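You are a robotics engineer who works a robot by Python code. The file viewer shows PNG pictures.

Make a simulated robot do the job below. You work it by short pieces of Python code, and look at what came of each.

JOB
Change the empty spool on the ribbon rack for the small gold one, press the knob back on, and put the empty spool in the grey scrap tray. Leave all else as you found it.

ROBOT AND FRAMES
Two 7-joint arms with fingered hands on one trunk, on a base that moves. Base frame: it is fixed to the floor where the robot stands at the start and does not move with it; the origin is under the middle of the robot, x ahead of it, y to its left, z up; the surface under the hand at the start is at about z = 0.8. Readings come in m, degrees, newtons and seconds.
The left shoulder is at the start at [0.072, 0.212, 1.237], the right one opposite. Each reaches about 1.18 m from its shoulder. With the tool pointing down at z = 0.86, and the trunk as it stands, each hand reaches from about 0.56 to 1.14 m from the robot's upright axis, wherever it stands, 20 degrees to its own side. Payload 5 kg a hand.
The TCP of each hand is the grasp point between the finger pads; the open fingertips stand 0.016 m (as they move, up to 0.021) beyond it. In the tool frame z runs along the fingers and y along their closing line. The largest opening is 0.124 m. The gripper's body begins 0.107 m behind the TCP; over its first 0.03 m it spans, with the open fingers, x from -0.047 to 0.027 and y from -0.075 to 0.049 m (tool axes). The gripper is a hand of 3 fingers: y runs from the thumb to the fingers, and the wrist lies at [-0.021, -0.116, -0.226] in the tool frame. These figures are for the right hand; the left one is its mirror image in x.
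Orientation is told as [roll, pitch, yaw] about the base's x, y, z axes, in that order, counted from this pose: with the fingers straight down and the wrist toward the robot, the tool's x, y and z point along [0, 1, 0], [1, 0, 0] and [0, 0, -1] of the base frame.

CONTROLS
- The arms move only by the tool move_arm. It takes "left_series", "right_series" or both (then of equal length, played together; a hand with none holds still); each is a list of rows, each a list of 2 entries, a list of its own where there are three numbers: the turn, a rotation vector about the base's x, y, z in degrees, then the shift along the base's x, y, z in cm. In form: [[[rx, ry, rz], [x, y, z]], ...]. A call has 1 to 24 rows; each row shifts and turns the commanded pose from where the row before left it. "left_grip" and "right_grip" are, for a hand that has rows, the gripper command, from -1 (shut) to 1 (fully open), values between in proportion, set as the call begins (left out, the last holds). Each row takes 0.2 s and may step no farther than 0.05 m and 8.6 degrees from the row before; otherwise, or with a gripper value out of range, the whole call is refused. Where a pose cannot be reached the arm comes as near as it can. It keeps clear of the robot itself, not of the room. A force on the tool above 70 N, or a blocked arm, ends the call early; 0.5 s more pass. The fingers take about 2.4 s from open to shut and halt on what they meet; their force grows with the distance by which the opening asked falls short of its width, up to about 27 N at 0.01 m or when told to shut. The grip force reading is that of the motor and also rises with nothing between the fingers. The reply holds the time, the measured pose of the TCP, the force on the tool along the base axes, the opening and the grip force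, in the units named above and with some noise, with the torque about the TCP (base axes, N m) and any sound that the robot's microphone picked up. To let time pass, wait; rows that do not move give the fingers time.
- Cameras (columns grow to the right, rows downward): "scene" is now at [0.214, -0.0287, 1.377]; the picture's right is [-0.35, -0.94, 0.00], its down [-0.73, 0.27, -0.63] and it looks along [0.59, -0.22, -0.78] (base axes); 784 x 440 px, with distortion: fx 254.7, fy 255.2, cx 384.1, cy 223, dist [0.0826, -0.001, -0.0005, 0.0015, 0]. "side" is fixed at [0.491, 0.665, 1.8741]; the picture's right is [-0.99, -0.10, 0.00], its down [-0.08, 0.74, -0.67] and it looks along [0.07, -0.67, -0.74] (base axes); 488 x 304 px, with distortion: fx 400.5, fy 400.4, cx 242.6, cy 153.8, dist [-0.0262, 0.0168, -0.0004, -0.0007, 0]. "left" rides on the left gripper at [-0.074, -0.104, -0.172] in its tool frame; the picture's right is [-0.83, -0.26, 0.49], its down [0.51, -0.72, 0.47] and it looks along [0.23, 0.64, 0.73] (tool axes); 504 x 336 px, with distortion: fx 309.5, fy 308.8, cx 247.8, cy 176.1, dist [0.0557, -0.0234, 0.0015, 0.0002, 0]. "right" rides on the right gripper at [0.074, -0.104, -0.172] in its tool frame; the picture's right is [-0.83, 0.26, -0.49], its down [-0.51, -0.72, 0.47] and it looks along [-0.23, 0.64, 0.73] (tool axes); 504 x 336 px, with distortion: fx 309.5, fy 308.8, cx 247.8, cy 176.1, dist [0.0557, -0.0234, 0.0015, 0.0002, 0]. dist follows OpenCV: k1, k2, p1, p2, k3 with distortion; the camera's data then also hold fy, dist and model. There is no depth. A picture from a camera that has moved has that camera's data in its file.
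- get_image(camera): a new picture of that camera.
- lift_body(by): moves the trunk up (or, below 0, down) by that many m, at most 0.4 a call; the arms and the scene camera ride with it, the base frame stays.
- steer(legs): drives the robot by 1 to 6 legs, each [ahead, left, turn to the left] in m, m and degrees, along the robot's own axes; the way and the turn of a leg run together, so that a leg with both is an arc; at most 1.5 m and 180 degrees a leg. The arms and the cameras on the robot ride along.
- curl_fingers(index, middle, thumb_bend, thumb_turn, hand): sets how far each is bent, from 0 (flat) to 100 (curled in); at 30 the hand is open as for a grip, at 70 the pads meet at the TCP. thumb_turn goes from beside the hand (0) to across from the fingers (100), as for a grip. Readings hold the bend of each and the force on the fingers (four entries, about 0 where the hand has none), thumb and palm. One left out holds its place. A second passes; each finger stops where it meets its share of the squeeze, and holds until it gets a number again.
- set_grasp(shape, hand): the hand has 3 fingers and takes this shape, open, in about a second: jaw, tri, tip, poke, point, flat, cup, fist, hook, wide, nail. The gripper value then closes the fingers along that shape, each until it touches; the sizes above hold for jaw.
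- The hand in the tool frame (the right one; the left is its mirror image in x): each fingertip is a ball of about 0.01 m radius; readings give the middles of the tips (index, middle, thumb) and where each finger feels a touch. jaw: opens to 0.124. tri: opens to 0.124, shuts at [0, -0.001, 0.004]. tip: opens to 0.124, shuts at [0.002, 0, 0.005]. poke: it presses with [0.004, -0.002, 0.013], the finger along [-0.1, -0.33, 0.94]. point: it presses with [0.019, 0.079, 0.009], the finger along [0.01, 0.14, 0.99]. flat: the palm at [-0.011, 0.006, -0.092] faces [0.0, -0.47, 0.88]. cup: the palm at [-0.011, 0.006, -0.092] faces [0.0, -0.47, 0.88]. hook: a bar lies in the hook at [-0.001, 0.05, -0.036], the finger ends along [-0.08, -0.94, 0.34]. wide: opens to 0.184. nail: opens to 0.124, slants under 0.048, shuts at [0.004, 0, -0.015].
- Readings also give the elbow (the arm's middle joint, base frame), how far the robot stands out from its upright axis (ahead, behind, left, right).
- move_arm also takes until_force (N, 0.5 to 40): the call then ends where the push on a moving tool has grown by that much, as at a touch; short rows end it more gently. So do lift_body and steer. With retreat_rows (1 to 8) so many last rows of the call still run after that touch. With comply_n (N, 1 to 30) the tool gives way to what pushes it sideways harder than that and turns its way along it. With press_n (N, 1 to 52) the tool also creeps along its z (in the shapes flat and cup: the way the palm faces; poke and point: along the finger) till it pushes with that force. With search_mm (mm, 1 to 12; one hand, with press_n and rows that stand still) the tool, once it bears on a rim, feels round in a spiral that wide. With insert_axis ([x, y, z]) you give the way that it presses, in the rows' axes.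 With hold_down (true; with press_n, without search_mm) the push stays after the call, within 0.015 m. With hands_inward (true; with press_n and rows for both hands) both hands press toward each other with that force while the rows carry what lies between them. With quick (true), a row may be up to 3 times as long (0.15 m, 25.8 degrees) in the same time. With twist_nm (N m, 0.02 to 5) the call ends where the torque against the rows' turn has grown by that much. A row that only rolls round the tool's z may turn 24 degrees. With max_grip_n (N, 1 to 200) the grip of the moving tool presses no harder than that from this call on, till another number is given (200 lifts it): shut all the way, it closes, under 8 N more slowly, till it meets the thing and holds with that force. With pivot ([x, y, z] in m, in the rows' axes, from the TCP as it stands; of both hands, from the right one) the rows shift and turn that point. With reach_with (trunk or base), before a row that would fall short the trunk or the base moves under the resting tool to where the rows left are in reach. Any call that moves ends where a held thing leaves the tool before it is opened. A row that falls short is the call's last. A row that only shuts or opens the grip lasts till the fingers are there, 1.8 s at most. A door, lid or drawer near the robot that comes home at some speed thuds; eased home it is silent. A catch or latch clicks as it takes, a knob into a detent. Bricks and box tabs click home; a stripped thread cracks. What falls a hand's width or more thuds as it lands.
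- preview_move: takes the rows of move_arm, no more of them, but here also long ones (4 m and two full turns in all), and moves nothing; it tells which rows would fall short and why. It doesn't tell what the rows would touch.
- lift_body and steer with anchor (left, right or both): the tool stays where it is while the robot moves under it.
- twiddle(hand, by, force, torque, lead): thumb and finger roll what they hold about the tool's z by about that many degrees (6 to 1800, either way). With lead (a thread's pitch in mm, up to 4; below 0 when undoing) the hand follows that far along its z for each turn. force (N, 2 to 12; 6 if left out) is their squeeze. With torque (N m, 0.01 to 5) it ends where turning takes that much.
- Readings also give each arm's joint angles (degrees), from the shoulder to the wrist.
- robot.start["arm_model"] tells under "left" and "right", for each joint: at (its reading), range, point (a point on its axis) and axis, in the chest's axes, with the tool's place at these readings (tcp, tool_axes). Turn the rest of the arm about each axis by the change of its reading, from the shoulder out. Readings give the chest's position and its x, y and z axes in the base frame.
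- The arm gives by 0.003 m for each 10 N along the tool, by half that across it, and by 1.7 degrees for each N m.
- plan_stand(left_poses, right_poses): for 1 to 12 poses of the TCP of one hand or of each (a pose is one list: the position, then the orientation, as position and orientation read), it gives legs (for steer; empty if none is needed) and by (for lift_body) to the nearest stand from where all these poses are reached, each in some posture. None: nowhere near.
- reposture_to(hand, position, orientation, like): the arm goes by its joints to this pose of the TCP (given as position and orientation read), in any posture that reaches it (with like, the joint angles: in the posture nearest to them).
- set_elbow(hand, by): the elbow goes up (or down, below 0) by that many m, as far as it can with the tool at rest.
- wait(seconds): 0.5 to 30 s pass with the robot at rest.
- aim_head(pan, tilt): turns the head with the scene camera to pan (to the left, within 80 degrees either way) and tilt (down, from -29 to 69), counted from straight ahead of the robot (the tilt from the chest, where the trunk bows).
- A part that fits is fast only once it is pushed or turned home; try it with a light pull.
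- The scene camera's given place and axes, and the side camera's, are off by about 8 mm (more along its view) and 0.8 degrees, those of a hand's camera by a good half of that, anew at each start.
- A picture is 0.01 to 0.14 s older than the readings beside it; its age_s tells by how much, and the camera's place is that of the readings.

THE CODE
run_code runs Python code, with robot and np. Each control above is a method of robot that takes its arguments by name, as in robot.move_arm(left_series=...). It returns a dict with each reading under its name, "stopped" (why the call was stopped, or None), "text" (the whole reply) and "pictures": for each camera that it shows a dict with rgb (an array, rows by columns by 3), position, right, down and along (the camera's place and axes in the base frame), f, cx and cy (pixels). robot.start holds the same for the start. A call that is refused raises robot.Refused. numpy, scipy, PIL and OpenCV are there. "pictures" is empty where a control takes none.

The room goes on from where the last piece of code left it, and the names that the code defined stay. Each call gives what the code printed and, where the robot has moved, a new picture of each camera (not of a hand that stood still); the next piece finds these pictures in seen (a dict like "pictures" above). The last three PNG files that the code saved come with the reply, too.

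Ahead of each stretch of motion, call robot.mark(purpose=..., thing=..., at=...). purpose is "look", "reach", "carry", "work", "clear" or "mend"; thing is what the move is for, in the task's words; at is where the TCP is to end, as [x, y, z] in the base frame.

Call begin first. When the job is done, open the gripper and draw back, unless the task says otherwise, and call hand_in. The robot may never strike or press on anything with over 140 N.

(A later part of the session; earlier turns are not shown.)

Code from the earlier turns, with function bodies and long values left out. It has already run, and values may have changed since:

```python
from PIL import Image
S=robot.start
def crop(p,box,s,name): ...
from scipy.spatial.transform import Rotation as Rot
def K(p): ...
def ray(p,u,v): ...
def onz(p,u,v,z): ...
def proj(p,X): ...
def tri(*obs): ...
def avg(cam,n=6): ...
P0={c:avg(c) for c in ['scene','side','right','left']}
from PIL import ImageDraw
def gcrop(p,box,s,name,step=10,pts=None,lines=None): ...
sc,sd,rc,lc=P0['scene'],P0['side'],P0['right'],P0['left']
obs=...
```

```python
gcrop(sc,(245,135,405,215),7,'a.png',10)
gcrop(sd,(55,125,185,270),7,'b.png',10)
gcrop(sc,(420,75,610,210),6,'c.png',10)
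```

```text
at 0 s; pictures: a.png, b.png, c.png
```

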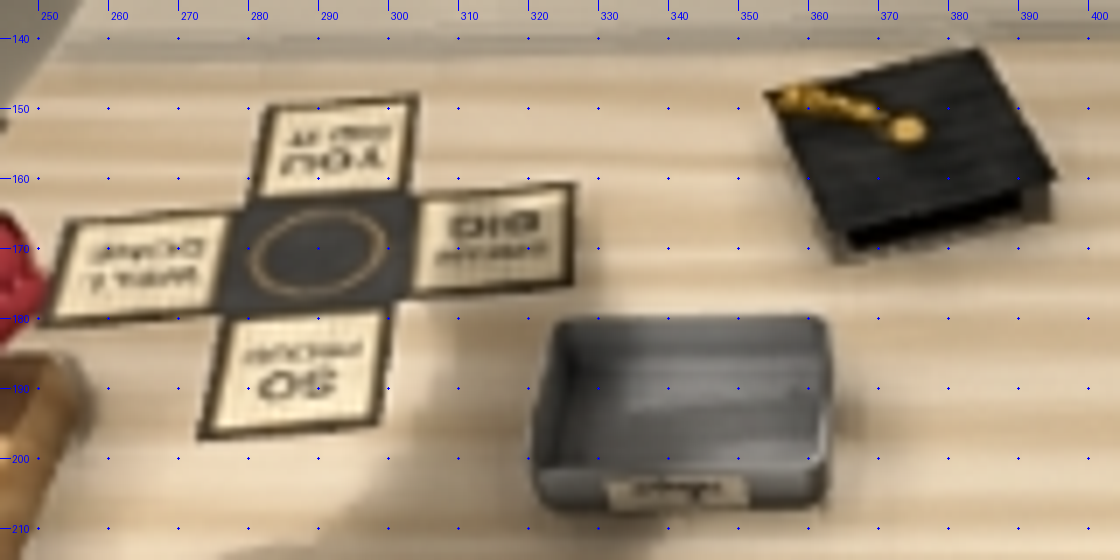

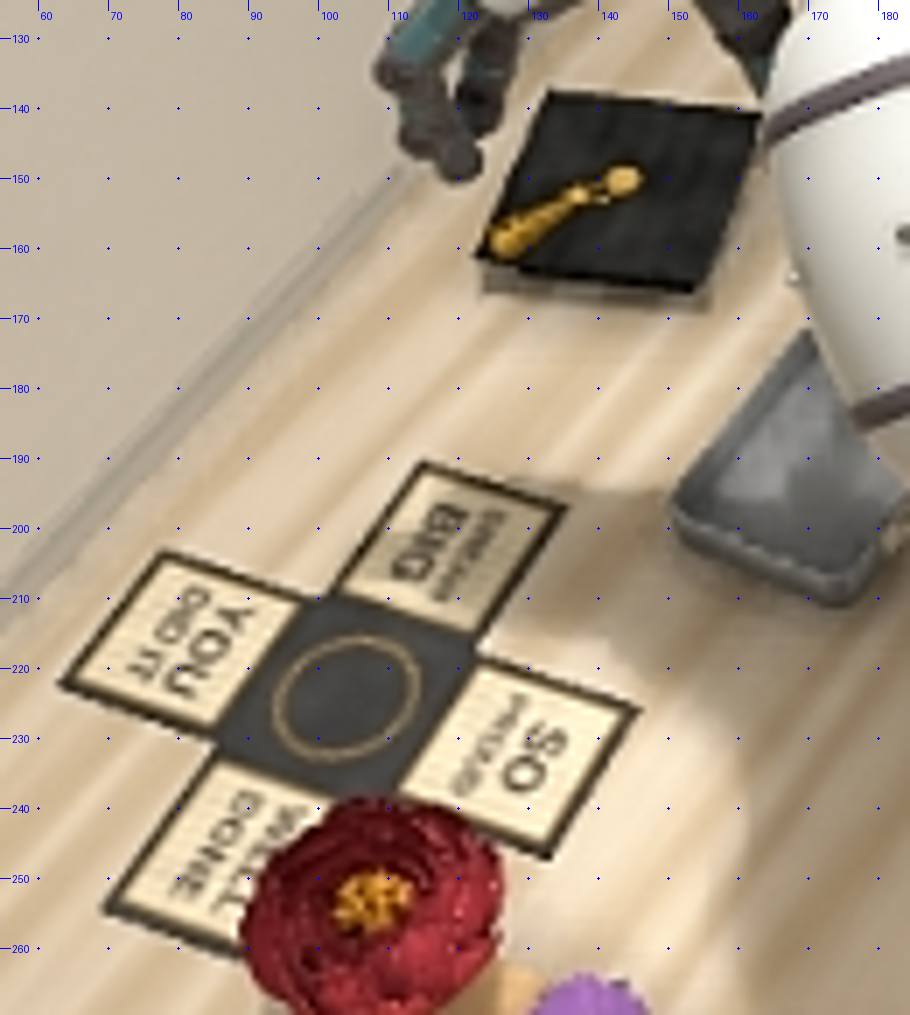

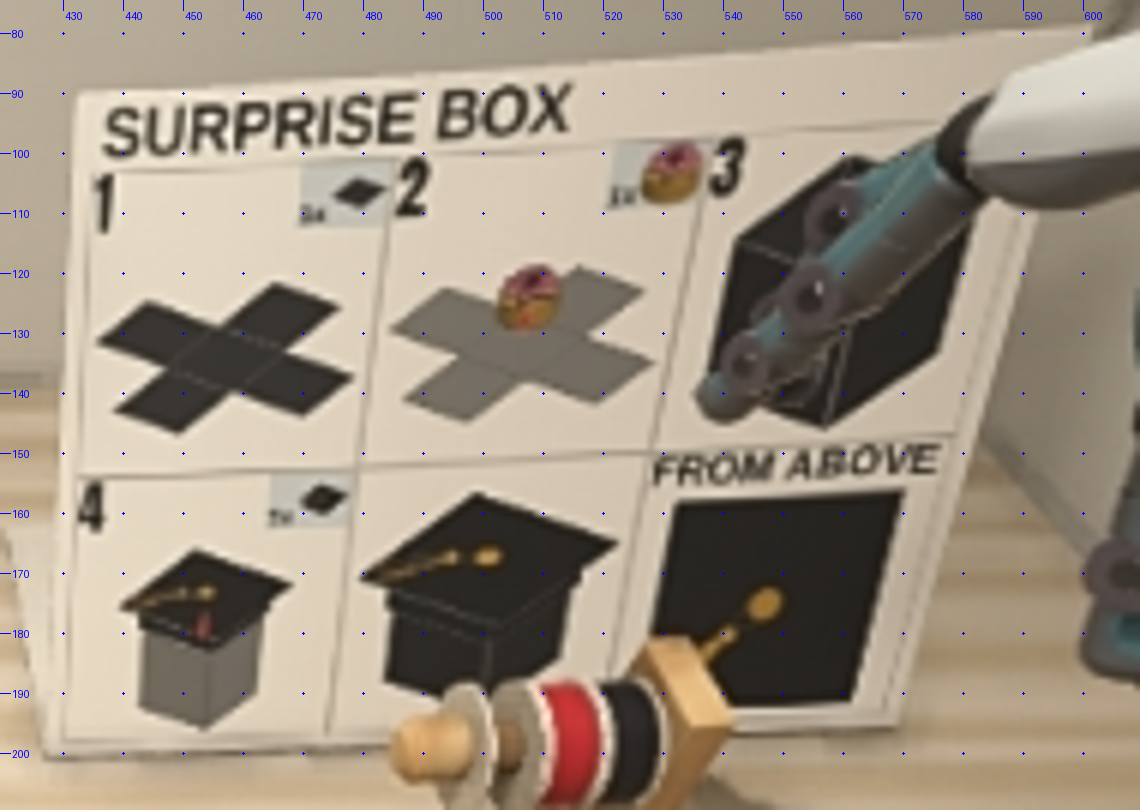

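```python
from scipy.optimize import least_squares
for c in P0: P0[c]['cam']=c
CAMS=['scene','side','right','left']
corr={c:np.zeros(6) for c in CAMS}
def cor(p,x=None):
    x=corr[p['cam']] if x is None else x
    M=np.stack([p['right'],p['down'],p['along']],1)
    U,_,Vt=np.linalg.svd(M);M=U@Vt
    q=dict(p);q['position']=p['position']+M@x[:3];M2=M@Rot.from_rotvec(x[3:]).as_matrix()
    q['right'],q['down'],q['along']=M2.T;return q
OBS={k:list(v) for k,v in obs.items() if k not in('knobtip','flangeC')}
OBS.update({
'gold':[(sc,271,252.3),(sd,205.9,256.7)],
'ring':[(sc,290,170.6),(sd,104,224.3),(lc,253.3,232.6)],
'you1':[(sc,282.3,149.3),(sd,62.3,222.6),(lc,232,179)],
'you2':[(sc,304.2,147.7),(sd,77.4,202.6),(lc,267.3,166.5)],
'big1':[(sc,327,160.5),(sd,114.6,190),(lc,318.6,192.3)],
'big2':[(sc,326.5,175.4),(sd,135.8,196.7),(lc,328,237.7)],
'so1':[(sc,298.7,195.4),(sd,146.3,225.7)],
'so2':[(sc,272.4,197.5),(sd,133,247.5)],
'button':[(sc,374.2,153),(sd,143.6,150),(lc,440.6,157.8),(rc,147,15)],
'cap1':[(sc,353.4,147.7),(sd,122,161.2),(lc,375.3,150),(rc,104,10.5)][:3],
'cap2':[(sc,384.6,141.2),(sd,132.8,137.2),(lc,457,107.6)],
'cap3':[(sc,395.5,159.7),(sd,163.4,140.7),(rc,185,23)],
'grid1':[(sc,479,152.2),(rc,239.3,130.3)],
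'signBL':[(sc,427.3,200.5),(rc,116.5,128)],
'btn5':[(sc,501,167.2),(rc,250.3,183.3)],
'btn4':[(sc,454,173.2),(rc,182.6,124.6)],
'hat5':[(sc,479.3,170.7),(rc,218.3,157.8)],
'x1':[(sc,435.3,131.2),(rc,204.8,32.2)],
'x2':[(sc,478.5,137.6),(rc,255.8,106.7)],
'btn6':[(sc,547,175),(sd,249.9,78.3)],
})
R0=np.array([[0,1,0],[1,0,0],[0,0,-1.]]).T
def Rof(o): return Rot.from_euler('xyz',o,degrees=True).as_matrix()@R0
def Oof(R): return Rot.from_matrix(R@R0.T).as_euler('xyz',degrees=True)
FIX=[]  # (pic,u,v,X,sigma_px)
def tipw(r,h,i): return np.array(r[h+'_position'])+Rof(r[h+'_orientation'])@np.array(r[h+'_fingertips'][i])
FIX+= [(sc,540.3,140.3,tipw(S,'right',0),1.5)]
def BA(verbose=True):
    keys=list(OBS);X0=[tri(*[(cor(p),u,v) for p,u,v in OBS[k]])[0] for k in keys]
    def res(x):
        r=[];cs={c:x[6*i:6*i+6] for i,c in enumerate(CAMS)};cache={}
        def C(p):
            if id(p) not in cache: cache[id(p)]=cor(p,cs[p['cam']])
            return cache[id(p)]
        for j,k in enumerate(keys):
            X=x[24+3*j:27+3*j]
            for p,u,v in OBS[k]: r+=list((proj(C(p),X)[0]-[u,v])/(0.5 if p['cam'] in('scene','side') else 0.8))
        for p,u,v,X,s in FIX: r+=list((proj(C(p),X)[0]-[u,v])/s)
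        for c in CAMS:
            s=1 if c in('scene','side') else 0.55
            r+=list(cs[c][:3]/(np.array([.005,.005,.008])*s))+list(cs[c][3:]/(np.radians(.5)*s))
        return np.array(r)
    x0=np.concatenate([corr[c] for c in CAMS]+X0)
    s=least_squares(res,x0,loss='soft_l1',x_scale=0.01)
    for i,c in enumerate(CAMS): corr[c]=s.x[6*i:6*i+6]
    PT={k:s.x[24+3*j:27+3*j] for j,k in enumerate(keys)}
    if verbose:
        for c in CAMS: print(c,corr[c][:3],np.degrees(corr[c][3:]))
        for k in keys: print(k,PT[k],[round(float(np.linalg.norm(proj(cor(p),PT[k])[0]-[u,v])),1) for p,u,v in OBS[k]])
        for p,u,v,X,s_ in FIX: print('fix',p['cam'],proj(cor(p),X)[0]-[u,v])
    return PT
PT=BA()
print('idx tip in right cam',proj(cor(rc),tipw(S,'right',0)),proj(cor(rc),tipw(S,'right',1)))
print('idx tip in left cam',proj(cor(lc),tipw(S,'left',0)),proj(cor(lc),tipw(S,'left',1)))
print('side',[proj(cor(sd),tipw(S,h,i)) for h in ['left','right'] for i in range(3)])
print('scene',[proj(cor(sc),tipw(S,h,i)) for h in ['left','right'] for i in range(3)])
gcrop(cor(rc),(235,120,335,200),10,'a.png',10,pts=[tipw(S,'right',i) for i in range(2)])
gcrop(cor(lc),(170,120,270,200),10,'b.png',10,pts=[tipw(S,'left',i) for i in range(2)])
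```

```text
scene [ 0.0033  0.     -0.0062] [ 0.2071 -0.215   0.9716]
side [-0.0004  0.0002 -0.0012] [0.21   0.1568 0.451 ]
right [0.0007 0.001  0.0023] [-0.2799  0.1286  0.1137]
left [-0.      0.0022 -0.0011] [-0.2232 -0.0131 -0.1281]
screwA [ 0.5052 -0.4329  0.8196] [0.2, 0.1, 0.3]
screwB [ 0.4751 -0.5187  0.8201] [0.0, 0.0, 0.1]
screwC [ 0.5717 -0.4573  0.8183] [0.1, 0.2]
cornA [ 0.5014 -0.4175  0.8167] [0.3, 0.4, 0.1]
cornB [ 0.4626 -0.5266  0.8187] [0.2, 0.1, 0.4]
post_nf [ 0.4919 -0.5032  0.9492] [0.2, 0.2, 0.2]
post_nb [ 0.4873 -0.519   0.9478] [0.2, 0.1, 0.2]
post_ff [ 0.5368 -0.5182  0.9503] [0.1, 0.0, 0.1]
gold [0.6547 0.1196 0.8229] [0.0, 0.0]
ring [0.9936 0.0309 0.8046] [0.1, 0.2, 0.3]
you1 [1.1258 0.0387 0.8064] [0.1, 0.1, 0.2]
you2 [ 1.1054 -0.039   0.8077] [0.1, 0.1, 0.2]
big1 [ 1.0001 -0.1013  0.807 ] [0.1, 0.1, 0.2]
big2 [ 0.9227 -0.0815  0.8061] [0.3, 0.2, 0.5]
so1 [0.8596 0.0229 0.8044] [0.0, 0.0]
so2 [0.8799 0.1011 0.8041] [0.1, 0.1]
button [ 0.9373 -0.2621  0.8382] [0.1, 0.3, 0.3, 1.2]
cap1 [ 1.0002 -0.2059  0.8344] [0.4, 0.2, 0.3]
cap2 [ 0.9954 -0.3234  0.8348] [0.1, 0.3, 0.3]
cap3 [ 0.8817 -0.3202  0.835 ] [0.6, 0.7, 33.4]
grid1 [ 0.6977 -0.4994  0.9329] [0.2, 0.2]
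signBL [ 0.6809 -0.3447  0.8127] [0.2, 0.2]
btn5 [ 0.6528 -0.5536  0.8967] [0.0, 0.0]
btn4 [ 0.6925 -0.4274  0.8852] [0.1, 0.1]
hat5 [ 0.6694 -0.4958  0.8897] [0.1, 0.1]
x1 [ 0.7694 -0.3903  0.9846] [0.1, 0.2]
x2 [ 0.7191 -0.5004  0.9669] [0.1, 0.1]
btn6 [ 0.5955 -0.6738  0.8714] [0.3, 0.8]
fix scene [1.2844 1.3358]
idx tip in right cam [[261.5108 162.6402]] [[284.8021 177.5241]]
idx tip in left cam [[231.4857 160.5845]] [[207.6186 175.1295]]
side [array([[123.0926, 142.1467]]), array([[119.9903, 148.8327]]), array([[172.2878, 147.3117]]), array([[261.8578,  64.4337]]), array([[261.8559,  60.7687]]), array([[303.4542,  64.8292]])]
scene [array([[303.5942,  96.5725]]), array([[293.4484,  98.3047]]), array([[310.9742, 125.2416]]), array([[541.5844, 141.6358]]), array([[550.7413, 139.1621]]), array([[609.1155, 182.999 ]])]
at 0 s; pictures: a.png, b.png
```

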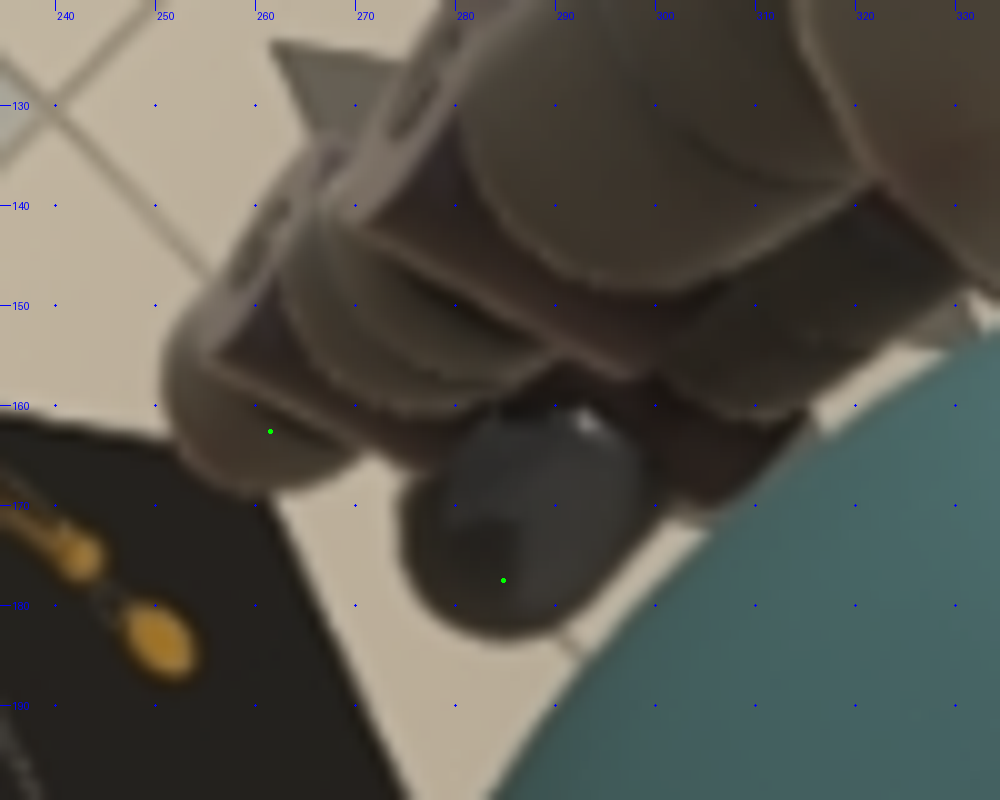

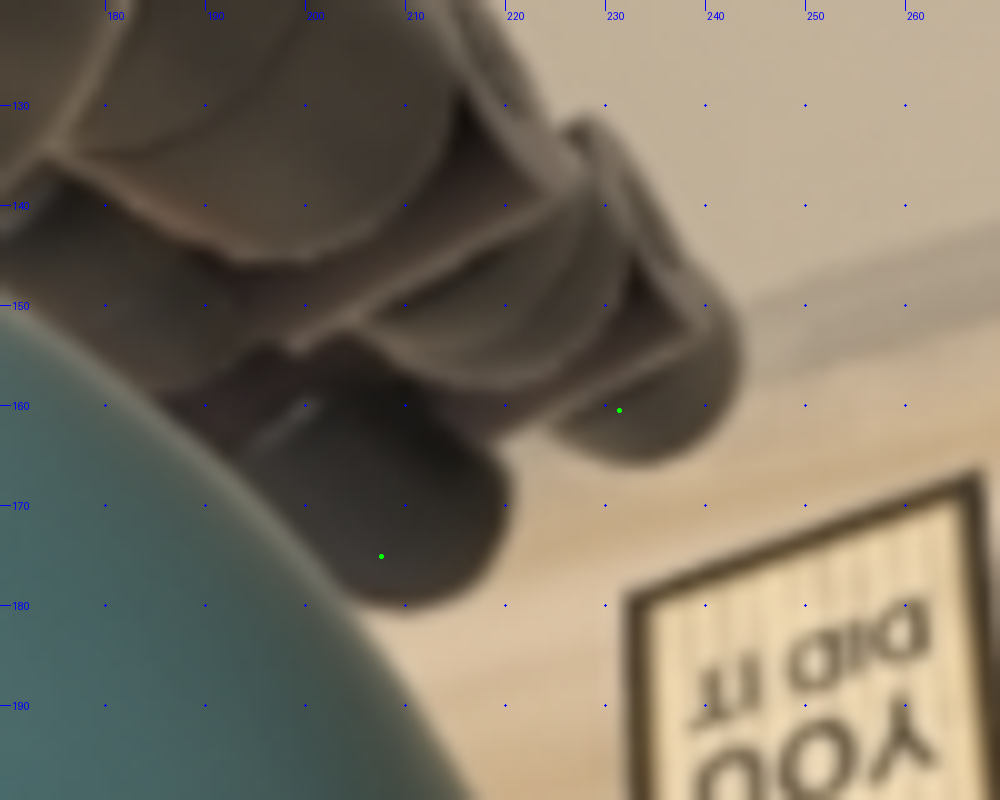

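```python
OBS['cap3']=OBS['cap3'][:2]; FIX=[]
PT=BA(False)
for c in CAMS: print(c,corr[c][:3],np.degrees(corr[c][3:]))
for k in ['screwA','screwB','screwC','ring','gold','post_nf','post_nb','post_ff']: print(k,PT[k])
d=PT['screwA']-PT['screwB'];print('yaw',np.degrees(np.arctan2(d[0],d[1])))
for a,b in [((496.8,199.3),(151.7,206)),((505.8,199.1),(165,219.2)),((514.3,198.7),(179.8,233.9)),((524,198),(193.7,248.2))]:
    print(*tri((cor(sc),*a),(cor(rc),*b)))
def circ(c,a,r,n=48):
    a=a/np.linalg.norm(a);e1=np.cross(a,[0,0,1.]) if abs(a[2])<.9 else np.cross(a,[1.,0,0]);e1/=np.linalg.norm(e1);e2=np.cross(a,e1)
    t=np.linspace(0,2*np.pi,n+1)[:,None];return c+r*(np.cos(t)*e1+np.sin(t)*e2)
def axis(yaw,tilt):
    y,t=np.radians([yaw,tilt]);return np.array([np.sin(y)*np.cos(t),np.cos(y)*np.cos(t),np.sin(t)])
F,_=tri((cor(sc),496.8,199.3),(cor(rc),151.7,206));A=axis(19,2)
def rackl(F,A): return [circ(F+A*s,A,r) for s,r in [(0,.028),(-.021,.028),(-.044,.028),(-.066,.028),(0.002,.0135),(0.018,.0135),(0.025,.009)]]
gcrop(cor(sc),(465,172,555,247),12,'a.png',lines=rackl(F,A))
gcrop(cor(rc),(85,170,245,325),7,'b.png',lines=rackl(F,A))
gcrop(cor(sd),(240,78,300,140),16,'c.png',lines=rackl(F,A))
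```

```text
scene [ 0.0019 -0.0015 -0.0051] [ 0.1934 -0.195   0.8392]
side [-0.0006  0.0002  0.0002] [0.2198 0.1002 0.3298]
right [ 0.0009 -0.0002  0.0031] [-0.1312  0.1795  0.1534]
left [-0.0007  0.0019 -0.0001] [-0.2688 -0.0676 -0.2135]
screwA [ 0.5075 -0.4324  0.8205]
screwB [ 0.4774 -0.518   0.8212]
screwC [ 0.5737 -0.4564  0.8194]
ring [0.9939 0.0317 0.8051]
gold [0.6552 0.1198 0.8237]
post_nf [ 0.4941 -0.5027  0.9498]
post_nb [ 0.4895 -0.5184  0.9485]
post_ff [ 0.5391 -0.5177  0.9508]
yaw 19.370475305543483
[ 0.5376 -0.4468  0.9172] [0.0, 0.0]
[ 0.53   -0.4662  0.9182] [0.0004, 0.0004]
[ 0.5248 -0.4882  0.9154] [0.0002, 0.0002]
[ 0.5165 -0.5084  0.9177] [0.0004, 0.0004]
at 0 s; pictures: a.png, b.png, c.png
```

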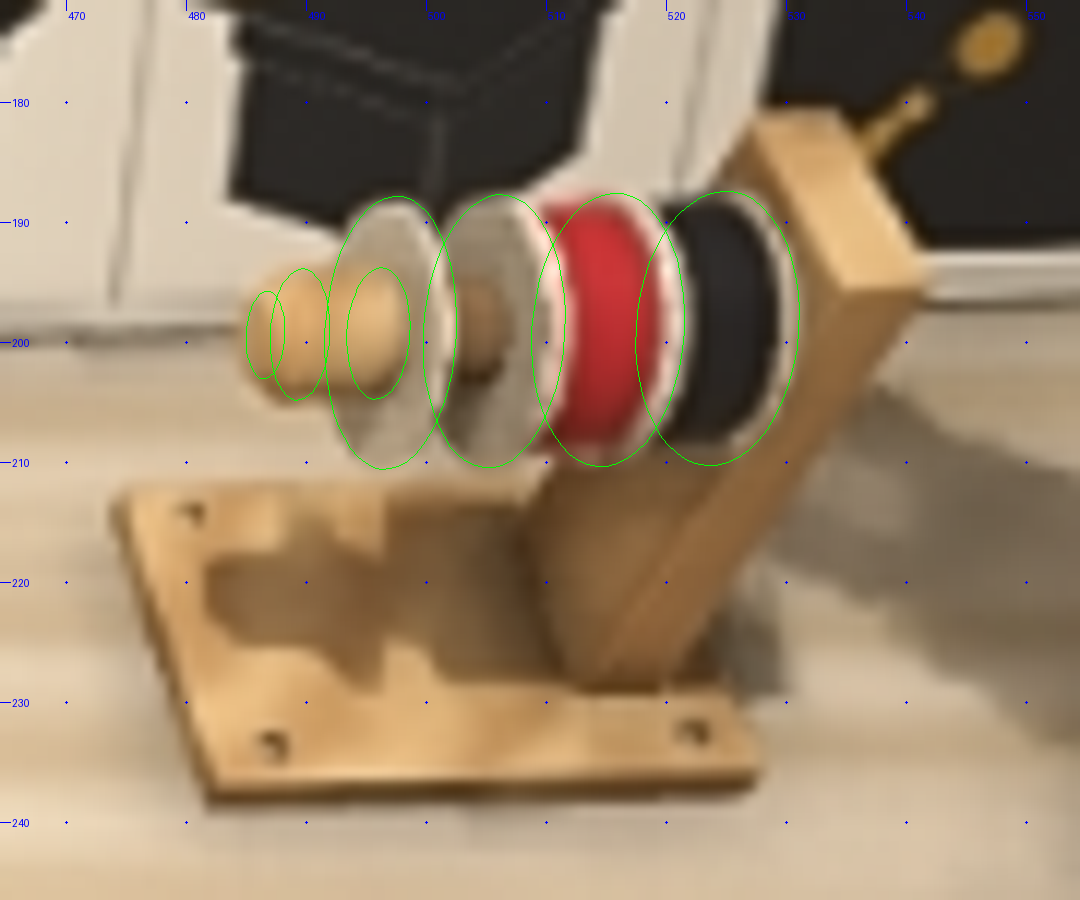

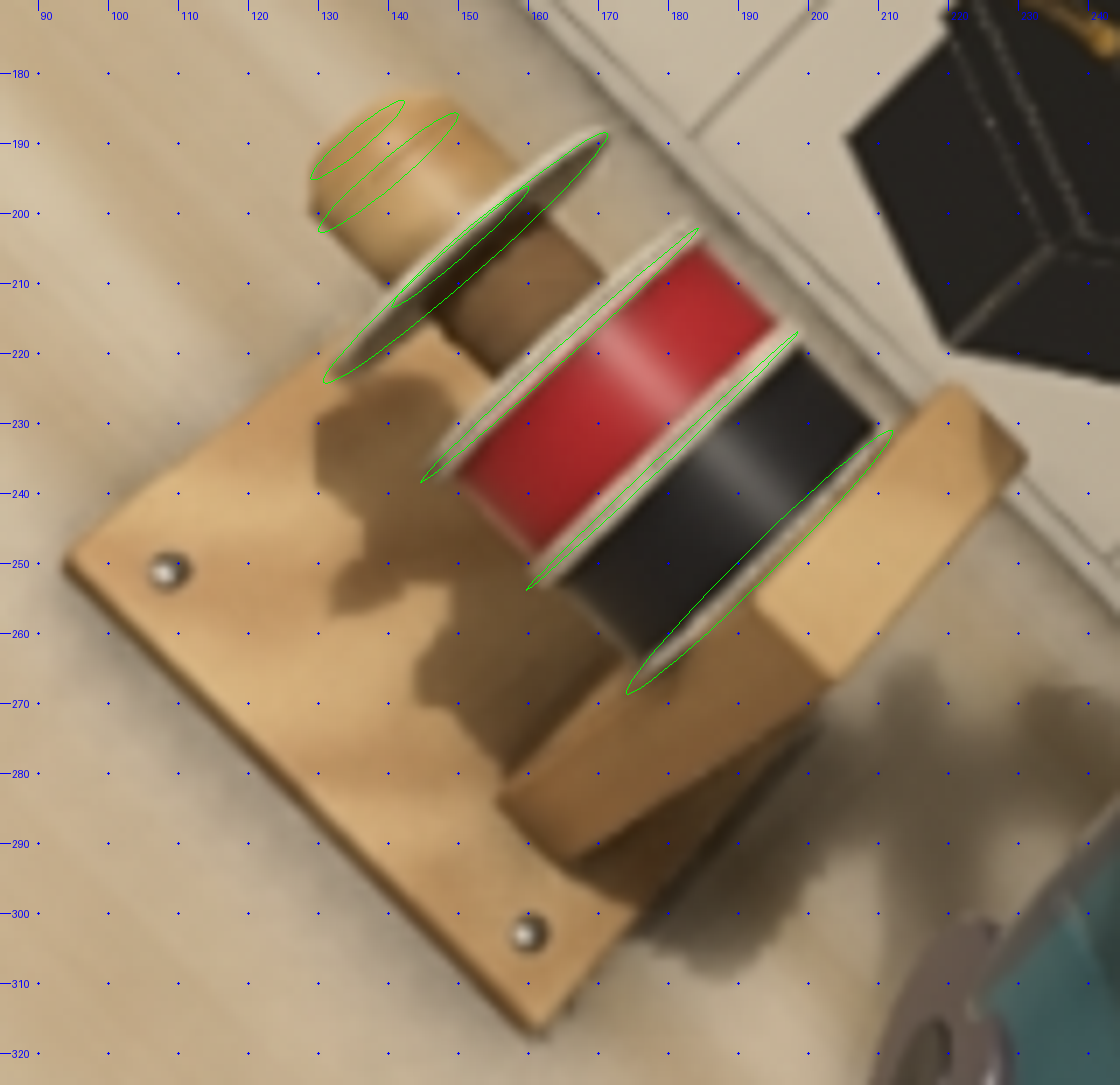

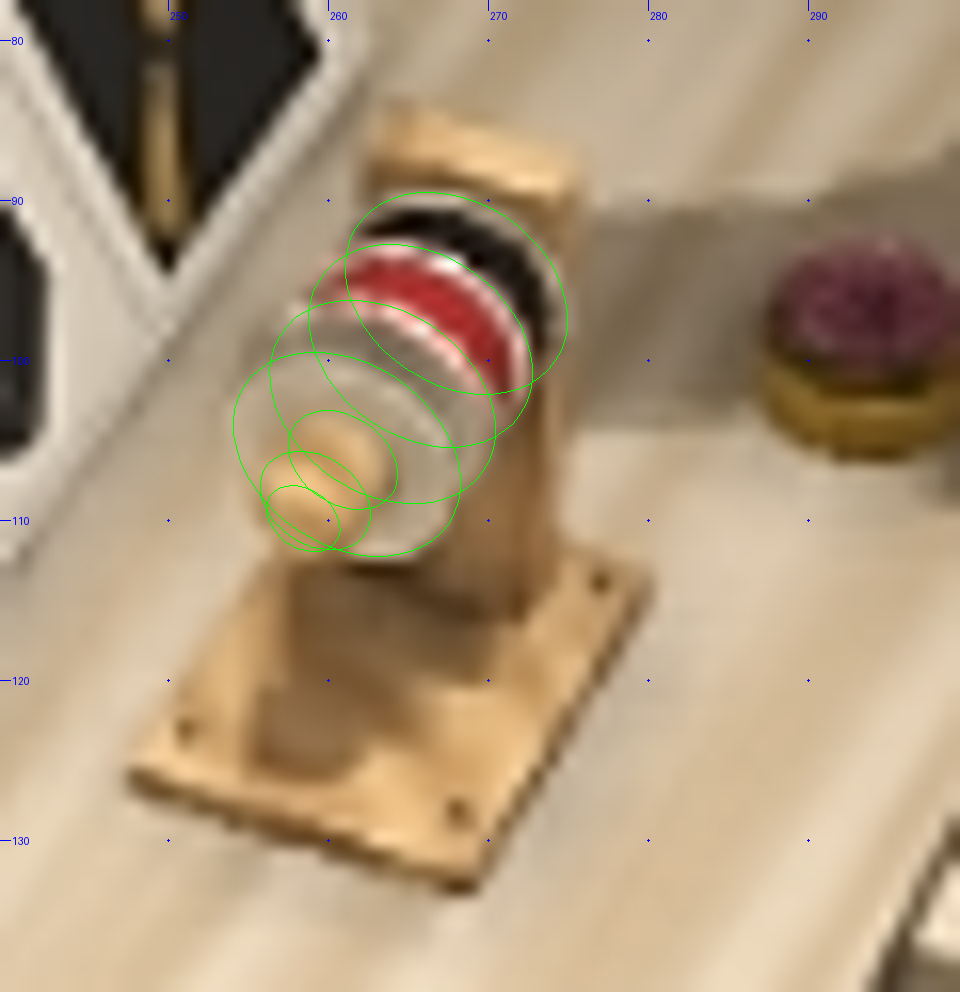

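```python
A=axis(19.2,0);N=np.array([A[1],-A[0],0]);Z=np.array([0,0,1.])
def frame(z,y):
    z=np.array(z,float);z/=np.linalg.norm(z);y=np.array(y,float);y=y-z*(y@z);y/=np.linalg.norm(y);return np.stack([np.cross(y,z),y,z],1)
last=S
def pose(h,r=None):
    r=last if r is None else r
    return np.array(r[h+'_position']),Rof(r[h+'_orientation'])
def path(p0,R0_,wps,vmax=0.04,wmax=7.0,n=None,blend=0.03,ease=True):
    """rows through waypoints [(p,R),..], corners rounded, eased at both ends"""
    Ps=[np.array(p0)]+[np.array(w[0]) for w in wps];Rs=[R0_]+[w[1] for w in wps]
    cost=[max(np.linalg.norm(Ps[i+1]-Ps[i])/vmax,np.degrees(Rot.from_matrix(Rs[i+1]@Rs[i].T).magnitude())/wmax,1e-6) for i in range(len(wps))]
    T=np.concatenate([[0],np.cumsum(cost)])
    from scipy.spatial.transform import Slerp
    sl=Slerp(T,Rot.from_matrix(np.array(Rs)));Pa=np.array(Ps)
    def at(t):
        w=min(blend/vmax,t,T[-1]-t);ts=np.clip(np.linspace(t-w,t+w,9),0,T[-1])
        return np.array([np.interp(ts,T,Pa[:,k]).mean() for k in range(3)]),sl(ts).mean().as_matrix()
    if n is None: n=int(np.ceil(T[-1]+(1.4 if ease else 0)))
    w=np.ones(n)
    if ease and n>=4: w[0]=.55;w[-1]=.4;w[-2]=.8
    ts=np.concatenate([[0],np.cumsum(w)])/w.sum()*T[-1]
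    rows=[];pp,Rp=Ps[0],Rs[0]
    for t in ts[1:]:
        p,R=at(min(t,T[-1]));rows.append([list(map(float,Rot.from_matrix(R@Rp.T).as_rotvec(degrees=True))),list(map(float,(p-pp)*100))]);pp,Rp=p,R
    return rows
def Rknob(t): return frame(-Z*np.cos(np.radians(t))-A*np.sin(np.radians(t)),N)
Kc=F+0.014*A
for t in [0,20,30,45]:
    R=Rknob(t);rows=path(*pose('right'),[(Kc-R[:,2]*0.06,R),(Kc,R),(Kc+A*.04,R)])
    r=robot.preview_move(right_series=rows);print(t,len(rows),r['text'])
print(r.keys())
RL=frame(-A,N)
rows=path(*pose('left'),[(F+A*.12,RL),(F,RL)]);print(len(rows),robot.preview_move(left_series=rows)['text'])
```

```text
0 8 every row is in reach
right fingertips at the last pose, as now bent (base frame): [[0.625, -0.411, 0.913], [0.618, -0.435, 0.912], [0.487, -0.372, 0.915]]
20 8 every row is in reach
right fingertips at the last pose, as now bent (base frame): [[0.625, -0.412, 0.911], [0.618, -0.435, 0.918], [0.487, -0.372, 0.915]]
30 9 every row is in reach
right fingertips at the last pose, as now bent (base frame): [[0.624, -0.414, 0.909], [0.618, -0.435, 0.921], [0.487, -0.373, 0.915]]
45 11 every row is in reach
right fingertips at the last pose, as now bent (base frame): [[0.623, -0.416, 0.908], [0.618, -0.433, 0.925], [0.487, -0.373, 0.916]]
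dict_keys(['stopped', 'text', 'every row is in reach', 'right fingertips at the last pose, as now bent (base frame)', 'pictures'])
18 every row is in reach
left fingertips at the last pose, as now bent (base frame): [[0.603, -0.474, 0.926], [0.602, -0.475, 0.901], [0.468, -0.425, 0.917]]
at 0 s; pictures: scene, side
```

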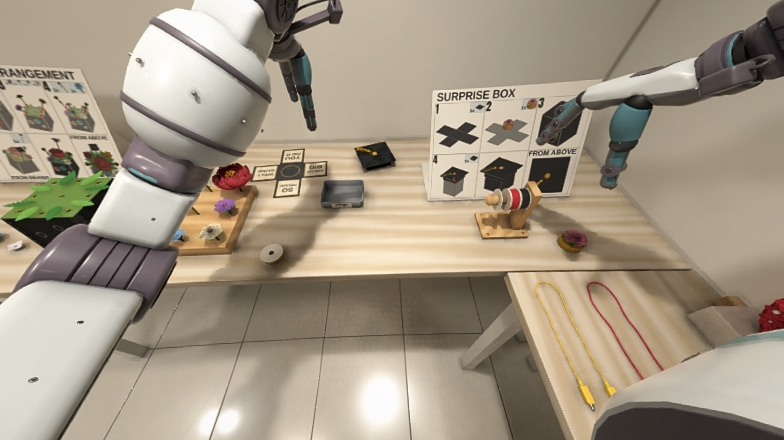

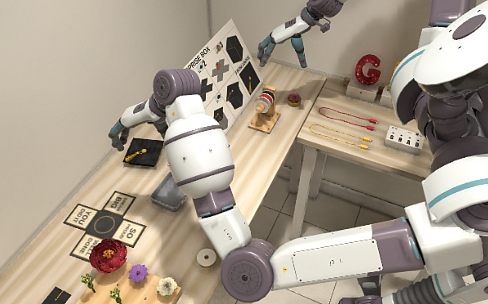

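```python
def show(r,hs=('left','right')):
    print('t',r['time'],'stopped',r['stopped'])
    for h in hs:
        print(h,'pos',r[h+'_position'],'ori',r[h+'_orientation'],'F',r[h+'_wrist_force'],'M',r[h+'_moment'],'open',r[h+'_opening'],'gf',r[h+'_grasp_force'])
        print('   ff',r[h+'_finger forces'],'tips',r[h+'_fingertips'],'q',r[h+'_joint angles'],'elbow',r[h+'_elbow'])
    known=('time','left_','right_','trunk travel','robot x','stands out','chest','head pan')
    for l in r['text'].split('\n'):
        if not l.startswith(known) or 'touch' in l: print('  >',l)
def do(fn,hs=('left','right'),**kw):
    global last
    r=getattr(robot,fn)(**kw);last=r;show(r,hs);return r
def shot(cam,n=4):
    q=avg(cam,n);q['cam']=cam;return q
RK=Rknob(25)
pre=Kc-RK[:,2]*0.055
robot.mark(purpose='reach',thing='knob',at=[float(v) for v in Kc])
do('set_grasp',('right',),shape='tip',hand='right')
do('move_arm',('right',),right_series=path(*pose('right'),[(pre,RK)]),right_grip=-0.05)
```

```text
t 0.9 stopped None
right pos [0.4698, -0.5102, 1.0624] ori [0.0, 0.0, 0.1] F [-0.2, -0.2, -0.5] M [-0.03, -0.01, 0.0] open 0.1189 gf 0.0
   ff [0.0, 0.1, 0.1, 0.1, 0.1, 0.0] tips [[0.0008, 0.0669, 0.0038], [-0.0135, -0.0045, -0.0511], [-0.0001, -0.0726, 0.0017]] q [31.9, 146.7, -41.5, 133.7, 26.4, 1.2, 102.4] elbow [0.0697, -0.4945, 1.6213]
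t 2.6 stopped None
right pos [0.55, -0.4126, 0.9682] ori [-25.2, -0.1, -19.4] F [0.5, 0.4, 0.3] M [0.01, 0.01, -0.02] open 0.0579 gf 0.2
   ff [0.0, 0.0, 0.1, 0.0, 0.1, 0.0] tips [[-0.0004, 0.039, 0.0042], [-0.0128, -0.0046, -0.0566], [-0.0003, -0.0399, 0.0039]] q [-5.1, 136.5, 7.7, 136.8, 52.1, -66.6, 100.1] elbow [0.2902, -0.5373, 1.5132]
  > right joints allow a turn about the tool's z of: [80.0, -50.0]
at 3 s; pictures: scene, right, side
```

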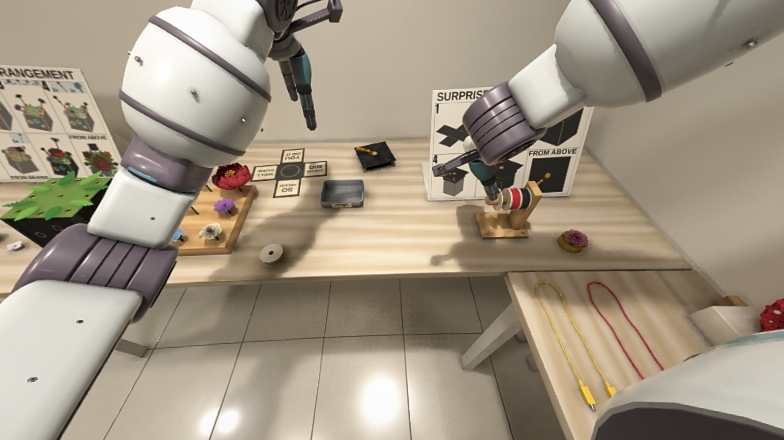

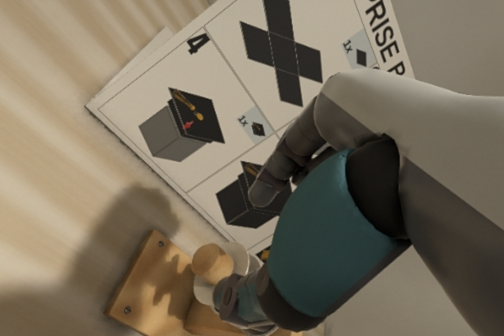

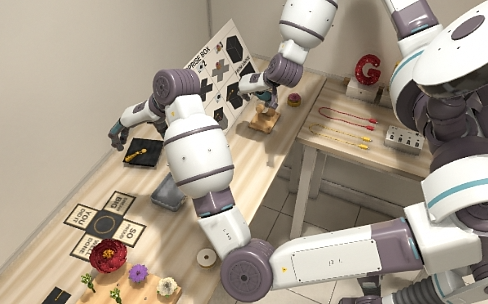

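```python
r1=shot('right',6);s1=shot('scene');d1=shot('side');ST1=last
def rackl(F,A): return [circ(F+A*s,A,r) for s,r in [(0.001,.027),(-.021,.027),(0.003,.014),(0.020,.014),(0.027,.009)]]
gcrop(cor(r1),(95,210,285,336),6,'a.png',lines=rackl(F,A),pts=[PT['screwA'],PT['screwC'],PT['cornA']]+[tipw(last,'right',i) for i in (0,2)])
gcrop(cor(r1),(70,0,350,230),4,'b.png',pts=[PT[k] for k in ['signBL','btn4','btn5','hat5','x1','x2','grid1']]+[tipw(last,'right',i) for i in (0,2)])
gcrop(cor(r1),(175,225,285,325),10,'c.png')
```

```text
at 3 s; pictures: a.png, b.png, c.png
```

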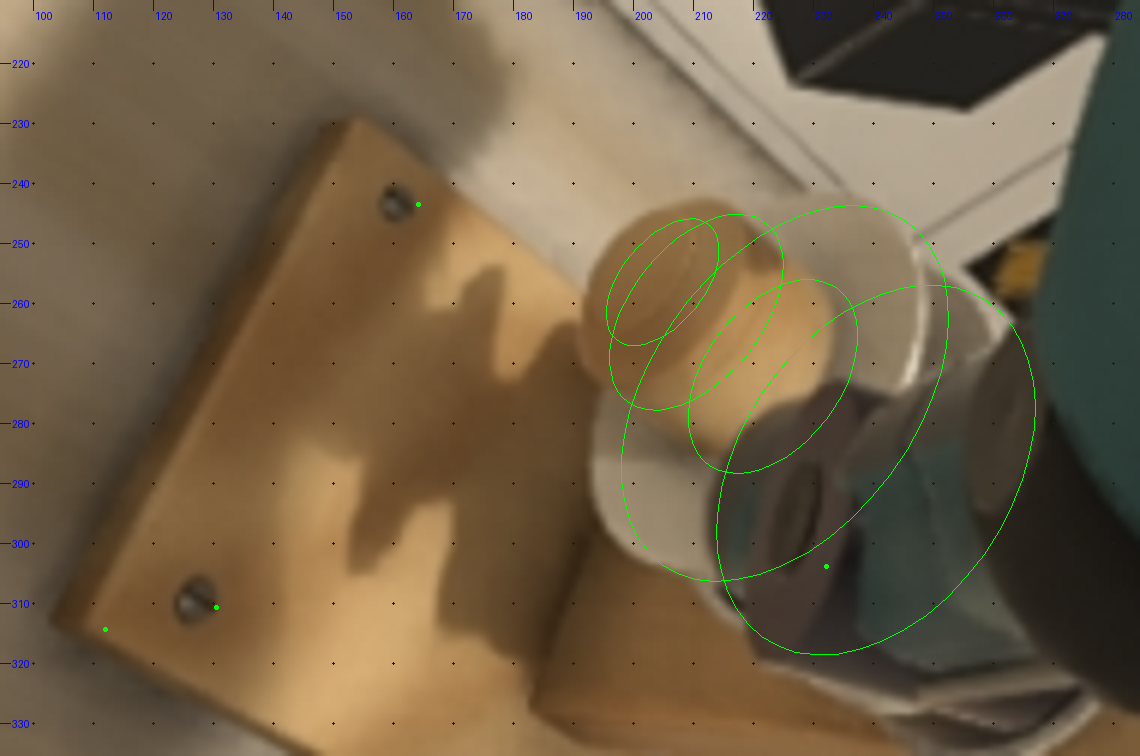

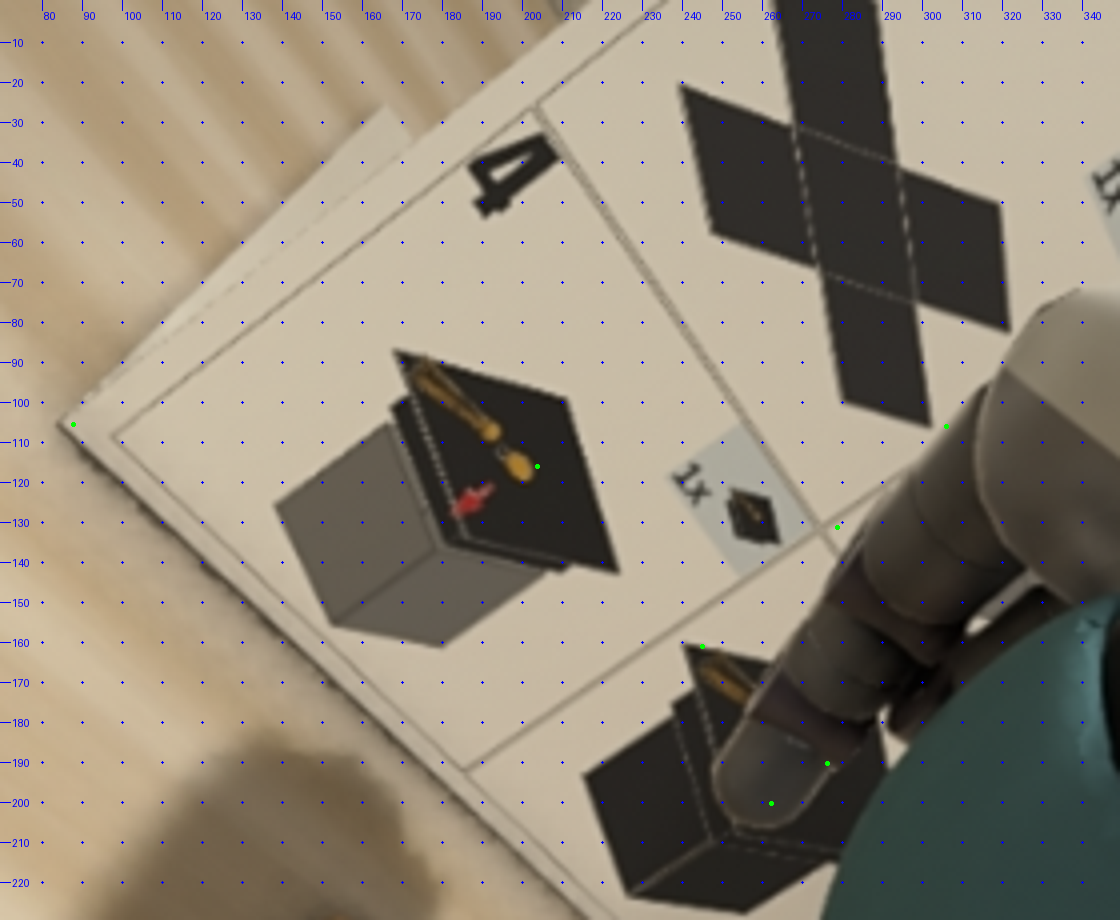

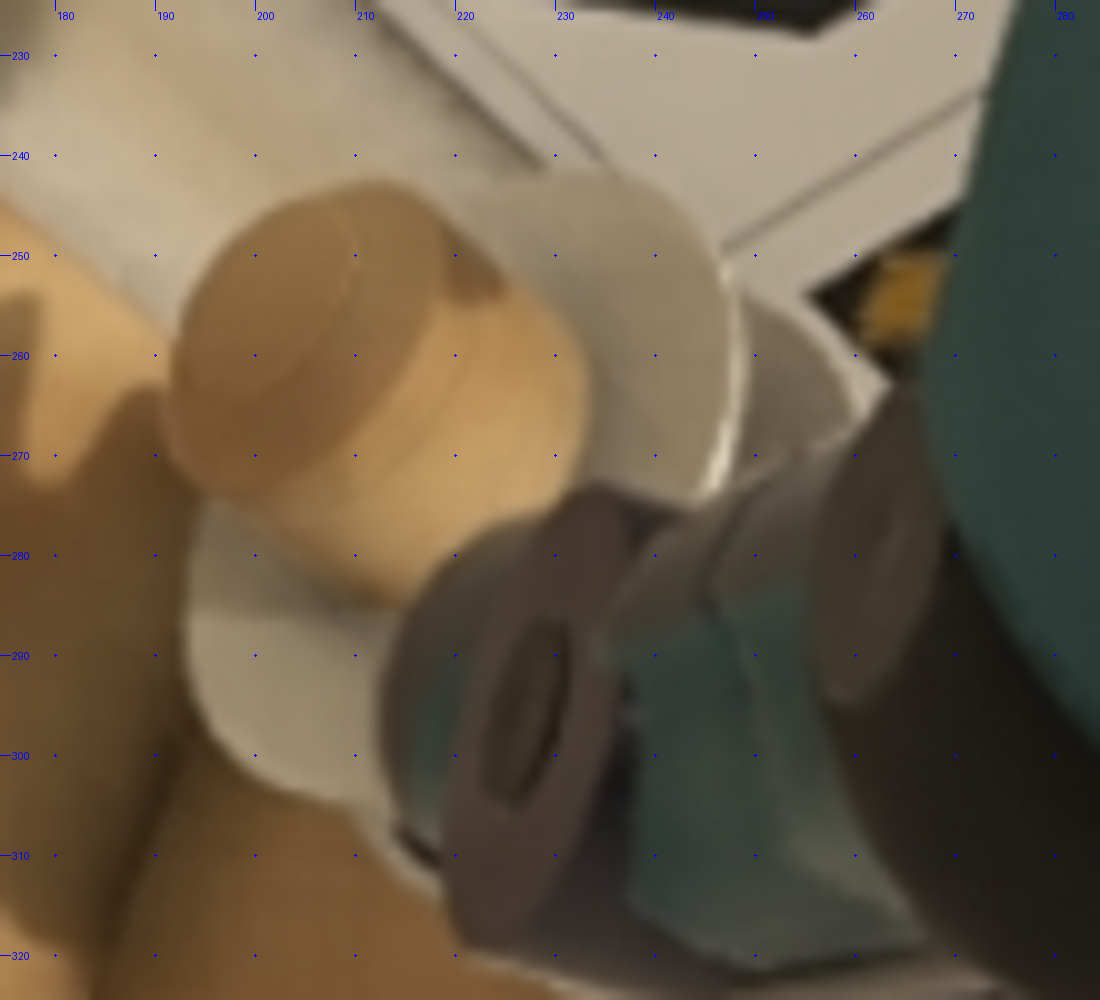

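```python
OBS['screwA'].append((r1,127,309.4));OBS['screwC'].append((r1,160.6,243.2))
OBS['btn4'].append((r1,199,116));OBS['hat5'].append((r1,240,160));OBS['x2'].append((r1,302.5,106.5));OBS['grid1'].append((r1,274.2,131));OBS['signBL'].append((r1,84.5,104.8))
OBS['x3']=[(sc,438.3,142.9),(rc,195.6,55),(r1,239,20.3)]
OBS['x4']=[(sc,449.3,147),(rc,205.8,78.3),(r1,247,57.8)]
OBS['hat5b']=[(sc,483.5,188),(rc,205.2,189),(r1,215,193)]
OBS['hat4a']=[(sc,439.2,175.6),(rc,160.3,107),(r1,167.3,86.5)]
OBS['hat4b']=[(sc,468.5,171.8),(rc,203.4,143.7),(r1,224.5,143)]
PT=BA()
def fitcirc(obsl,x0,free=(0,1,2),a=None,r=None):
    """obsl: list of (pic,[(u,v)..],s,r) rim points; fit centre"""
    def res(x):
        out=[]
        for p,uv,s,rr in obsl:
            C=proj(cor(p),circ(x[:3]+a*s,a,rr if rr else x[3],720))
            for q in uv: out.append(np.min(np.linalg.norm(C-np.array(q),axis=1)))
        return np.array(out+[(x[3]-r)*100])
    s=least_squares(res,np.array(list(x0)+[r]),x_scale=.001,diff_step=None)
    return s.x,s.fun
flobs=[(r1,[(232,241.5),(241,244.5),(247,251),(249,260),(247.5,272),(193,285),(194.5,296),(200,302.5),(208,305)],0,None),
       (rc,[(171.6,188.8),(131.8,223.2),(150,202.6),(158,202.5)][:3],0,None),
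       (sc,[(497.5,188.2),(496,210.3),(502.3,199),(492.5,206)],0,None),(sd,[(254,104),(264,112.3),(268.2,107)],0,None)]
x,f=fitcirc(flobs,F,a=A,r=.027);print(x,f)
F=x[:3]
def rackl(F,A): return [circ(F+A*s,A,r) for s,r in [(0.0,.027),(-.021,.027),(0.002,.014),(0.022,.014),(0.027,.0095)]]
gcrop(cor(r1),(175,225,285,325),10,'a.png',lines=rackl(F,A))
gcrop(cor(rc),(115,170,215,270),10,'b.png',lines=rackl(F,A))
gcrop(cor(s1),(465,172,555,247),12,'c.png',lines=rackl(F,A),pts=[tipw(last,'right',i) for i in (0,2)])
```

```text
scene [ 0.0019 -0.0012 -0.008 ] [-0.2025 -0.1362  0.8583]
side [-0.001   0.0003 -0.0052] [0.0897 0.2059 0.1123]
right [ 0.0029 -0.0001  0.0027] [-0.8491  0.0254  0.005 ]
left [0.0004 0.0028 0.0012] [-0.5196  0.0349 -0.1889]
screwA [ 0.5044 -0.4353  0.8135] [0.2, 0.5, 0.4, 0.4]
screwB [ 0.4744 -0.5227  0.8134] [0.1, 0.1, 0.0]
screwC [ 0.5705 -0.4584  0.8133] [0.0, 0.4, 0.3]
cornA [ 0.5008 -0.4199  0.8106] [0.3, 0.4, 0.2]
cornB [ 0.4618 -0.5308  0.8119] [0.3, 0.1, 0.4]
post_nf [ 0.4926 -0.5067  0.9443] [0.3, 0.3, 0.1]
post_nb [ 0.488  -0.5229  0.9428] [0.2, 0.2, 0.1]
post_ff [ 0.5381 -0.522   0.945 ] [0.0, 0.2, 0.3]
gold [0.6528 0.1223 0.8192] [0.0, 0.0]
ring [0.9942 0.0335 0.7976] [0.1, 0.2, 0.3]
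you1 [1.1274 0.0417 0.7983] [0.0, 0.2, 0.3]
you2 [ 1.1073 -0.0366  0.7996] [0.0, 0.0, 0.1]
big1 [ 1.0014 -0.0997  0.7994] [0.1, 0.1, 0.2]
big2 [ 0.9233 -0.0798  0.7992] [0.3, 0.2, 0.4]
so1 [0.8592 0.0253 0.7985] [0.0, 0.0]
so2 [0.8794 0.1039 0.7981] [0.1, 0.1]
button [ 0.9399 -0.2628  0.8295] [0.2, 0.2, 0.1, 0.4]
cap1 [ 1.0023 -0.2053  0.8265] [0.5, 0.2, 0.4]
cap2 [ 0.9981 -0.3241  0.8266] [0.0, 0.2, 0.2]
cap3 [ 0.8828 -0.3206  0.8251] [0.1, 0.1]
grid1 [ 0.7014 -0.5035  0.9254] [0.2, 0.3, 0.4]
signBL [ 0.6839 -0.3465  0.8041] [0.1, 0.5, 0.3]
btn5 [ 0.6561 -0.5588  0.8889] [0.1, 0.2]
btn4 [ 0.6958 -0.4304  0.8768] [0.2, 0.6, 0.4]
hat5 [ 0.6736 -0.5002  0.8803] [0.3, 0.3, 0.5]
x1 [ 0.774  -0.3926  0.9782] [0.1, 0.1]
x2 [ 0.7218 -0.5039  0.9613] [0.4, 0.5, 0.3]
btn6 [ 0.5969 -0.6793  0.8646] [0.3, 1.0]
x3 [ 0.7543 -0.397   0.9519] [0.2, 0.4, 0.3]
x4 [ 0.7379 -0.4251  0.9414] [0.1, 0.1, 0.1]
hat5b [ 0.643  -0.5099  0.8351] [0.2, 0.5, 0.3]
hat4a [ 0.7082 -0.3892  0.8711] [0.1, 0.4, 0.3]
hat4b [ 0.6823 -0.4707  0.8797] [0.0, 0.5, 0.4]
[ 0.5363 -0.4497  0.9113  0.0283] [0.0828 0.684  0.1544 0.1617 0.6403 0.4315 0.4581 0.1084 0.5035 0.9144
 0.9704 0.0973 0.4111 0.1025 0.3236 0.0606 0.0915 0.1609 0.1402 0.132 ]
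at 3 s; pictures: a.png, b.png, c.png
```

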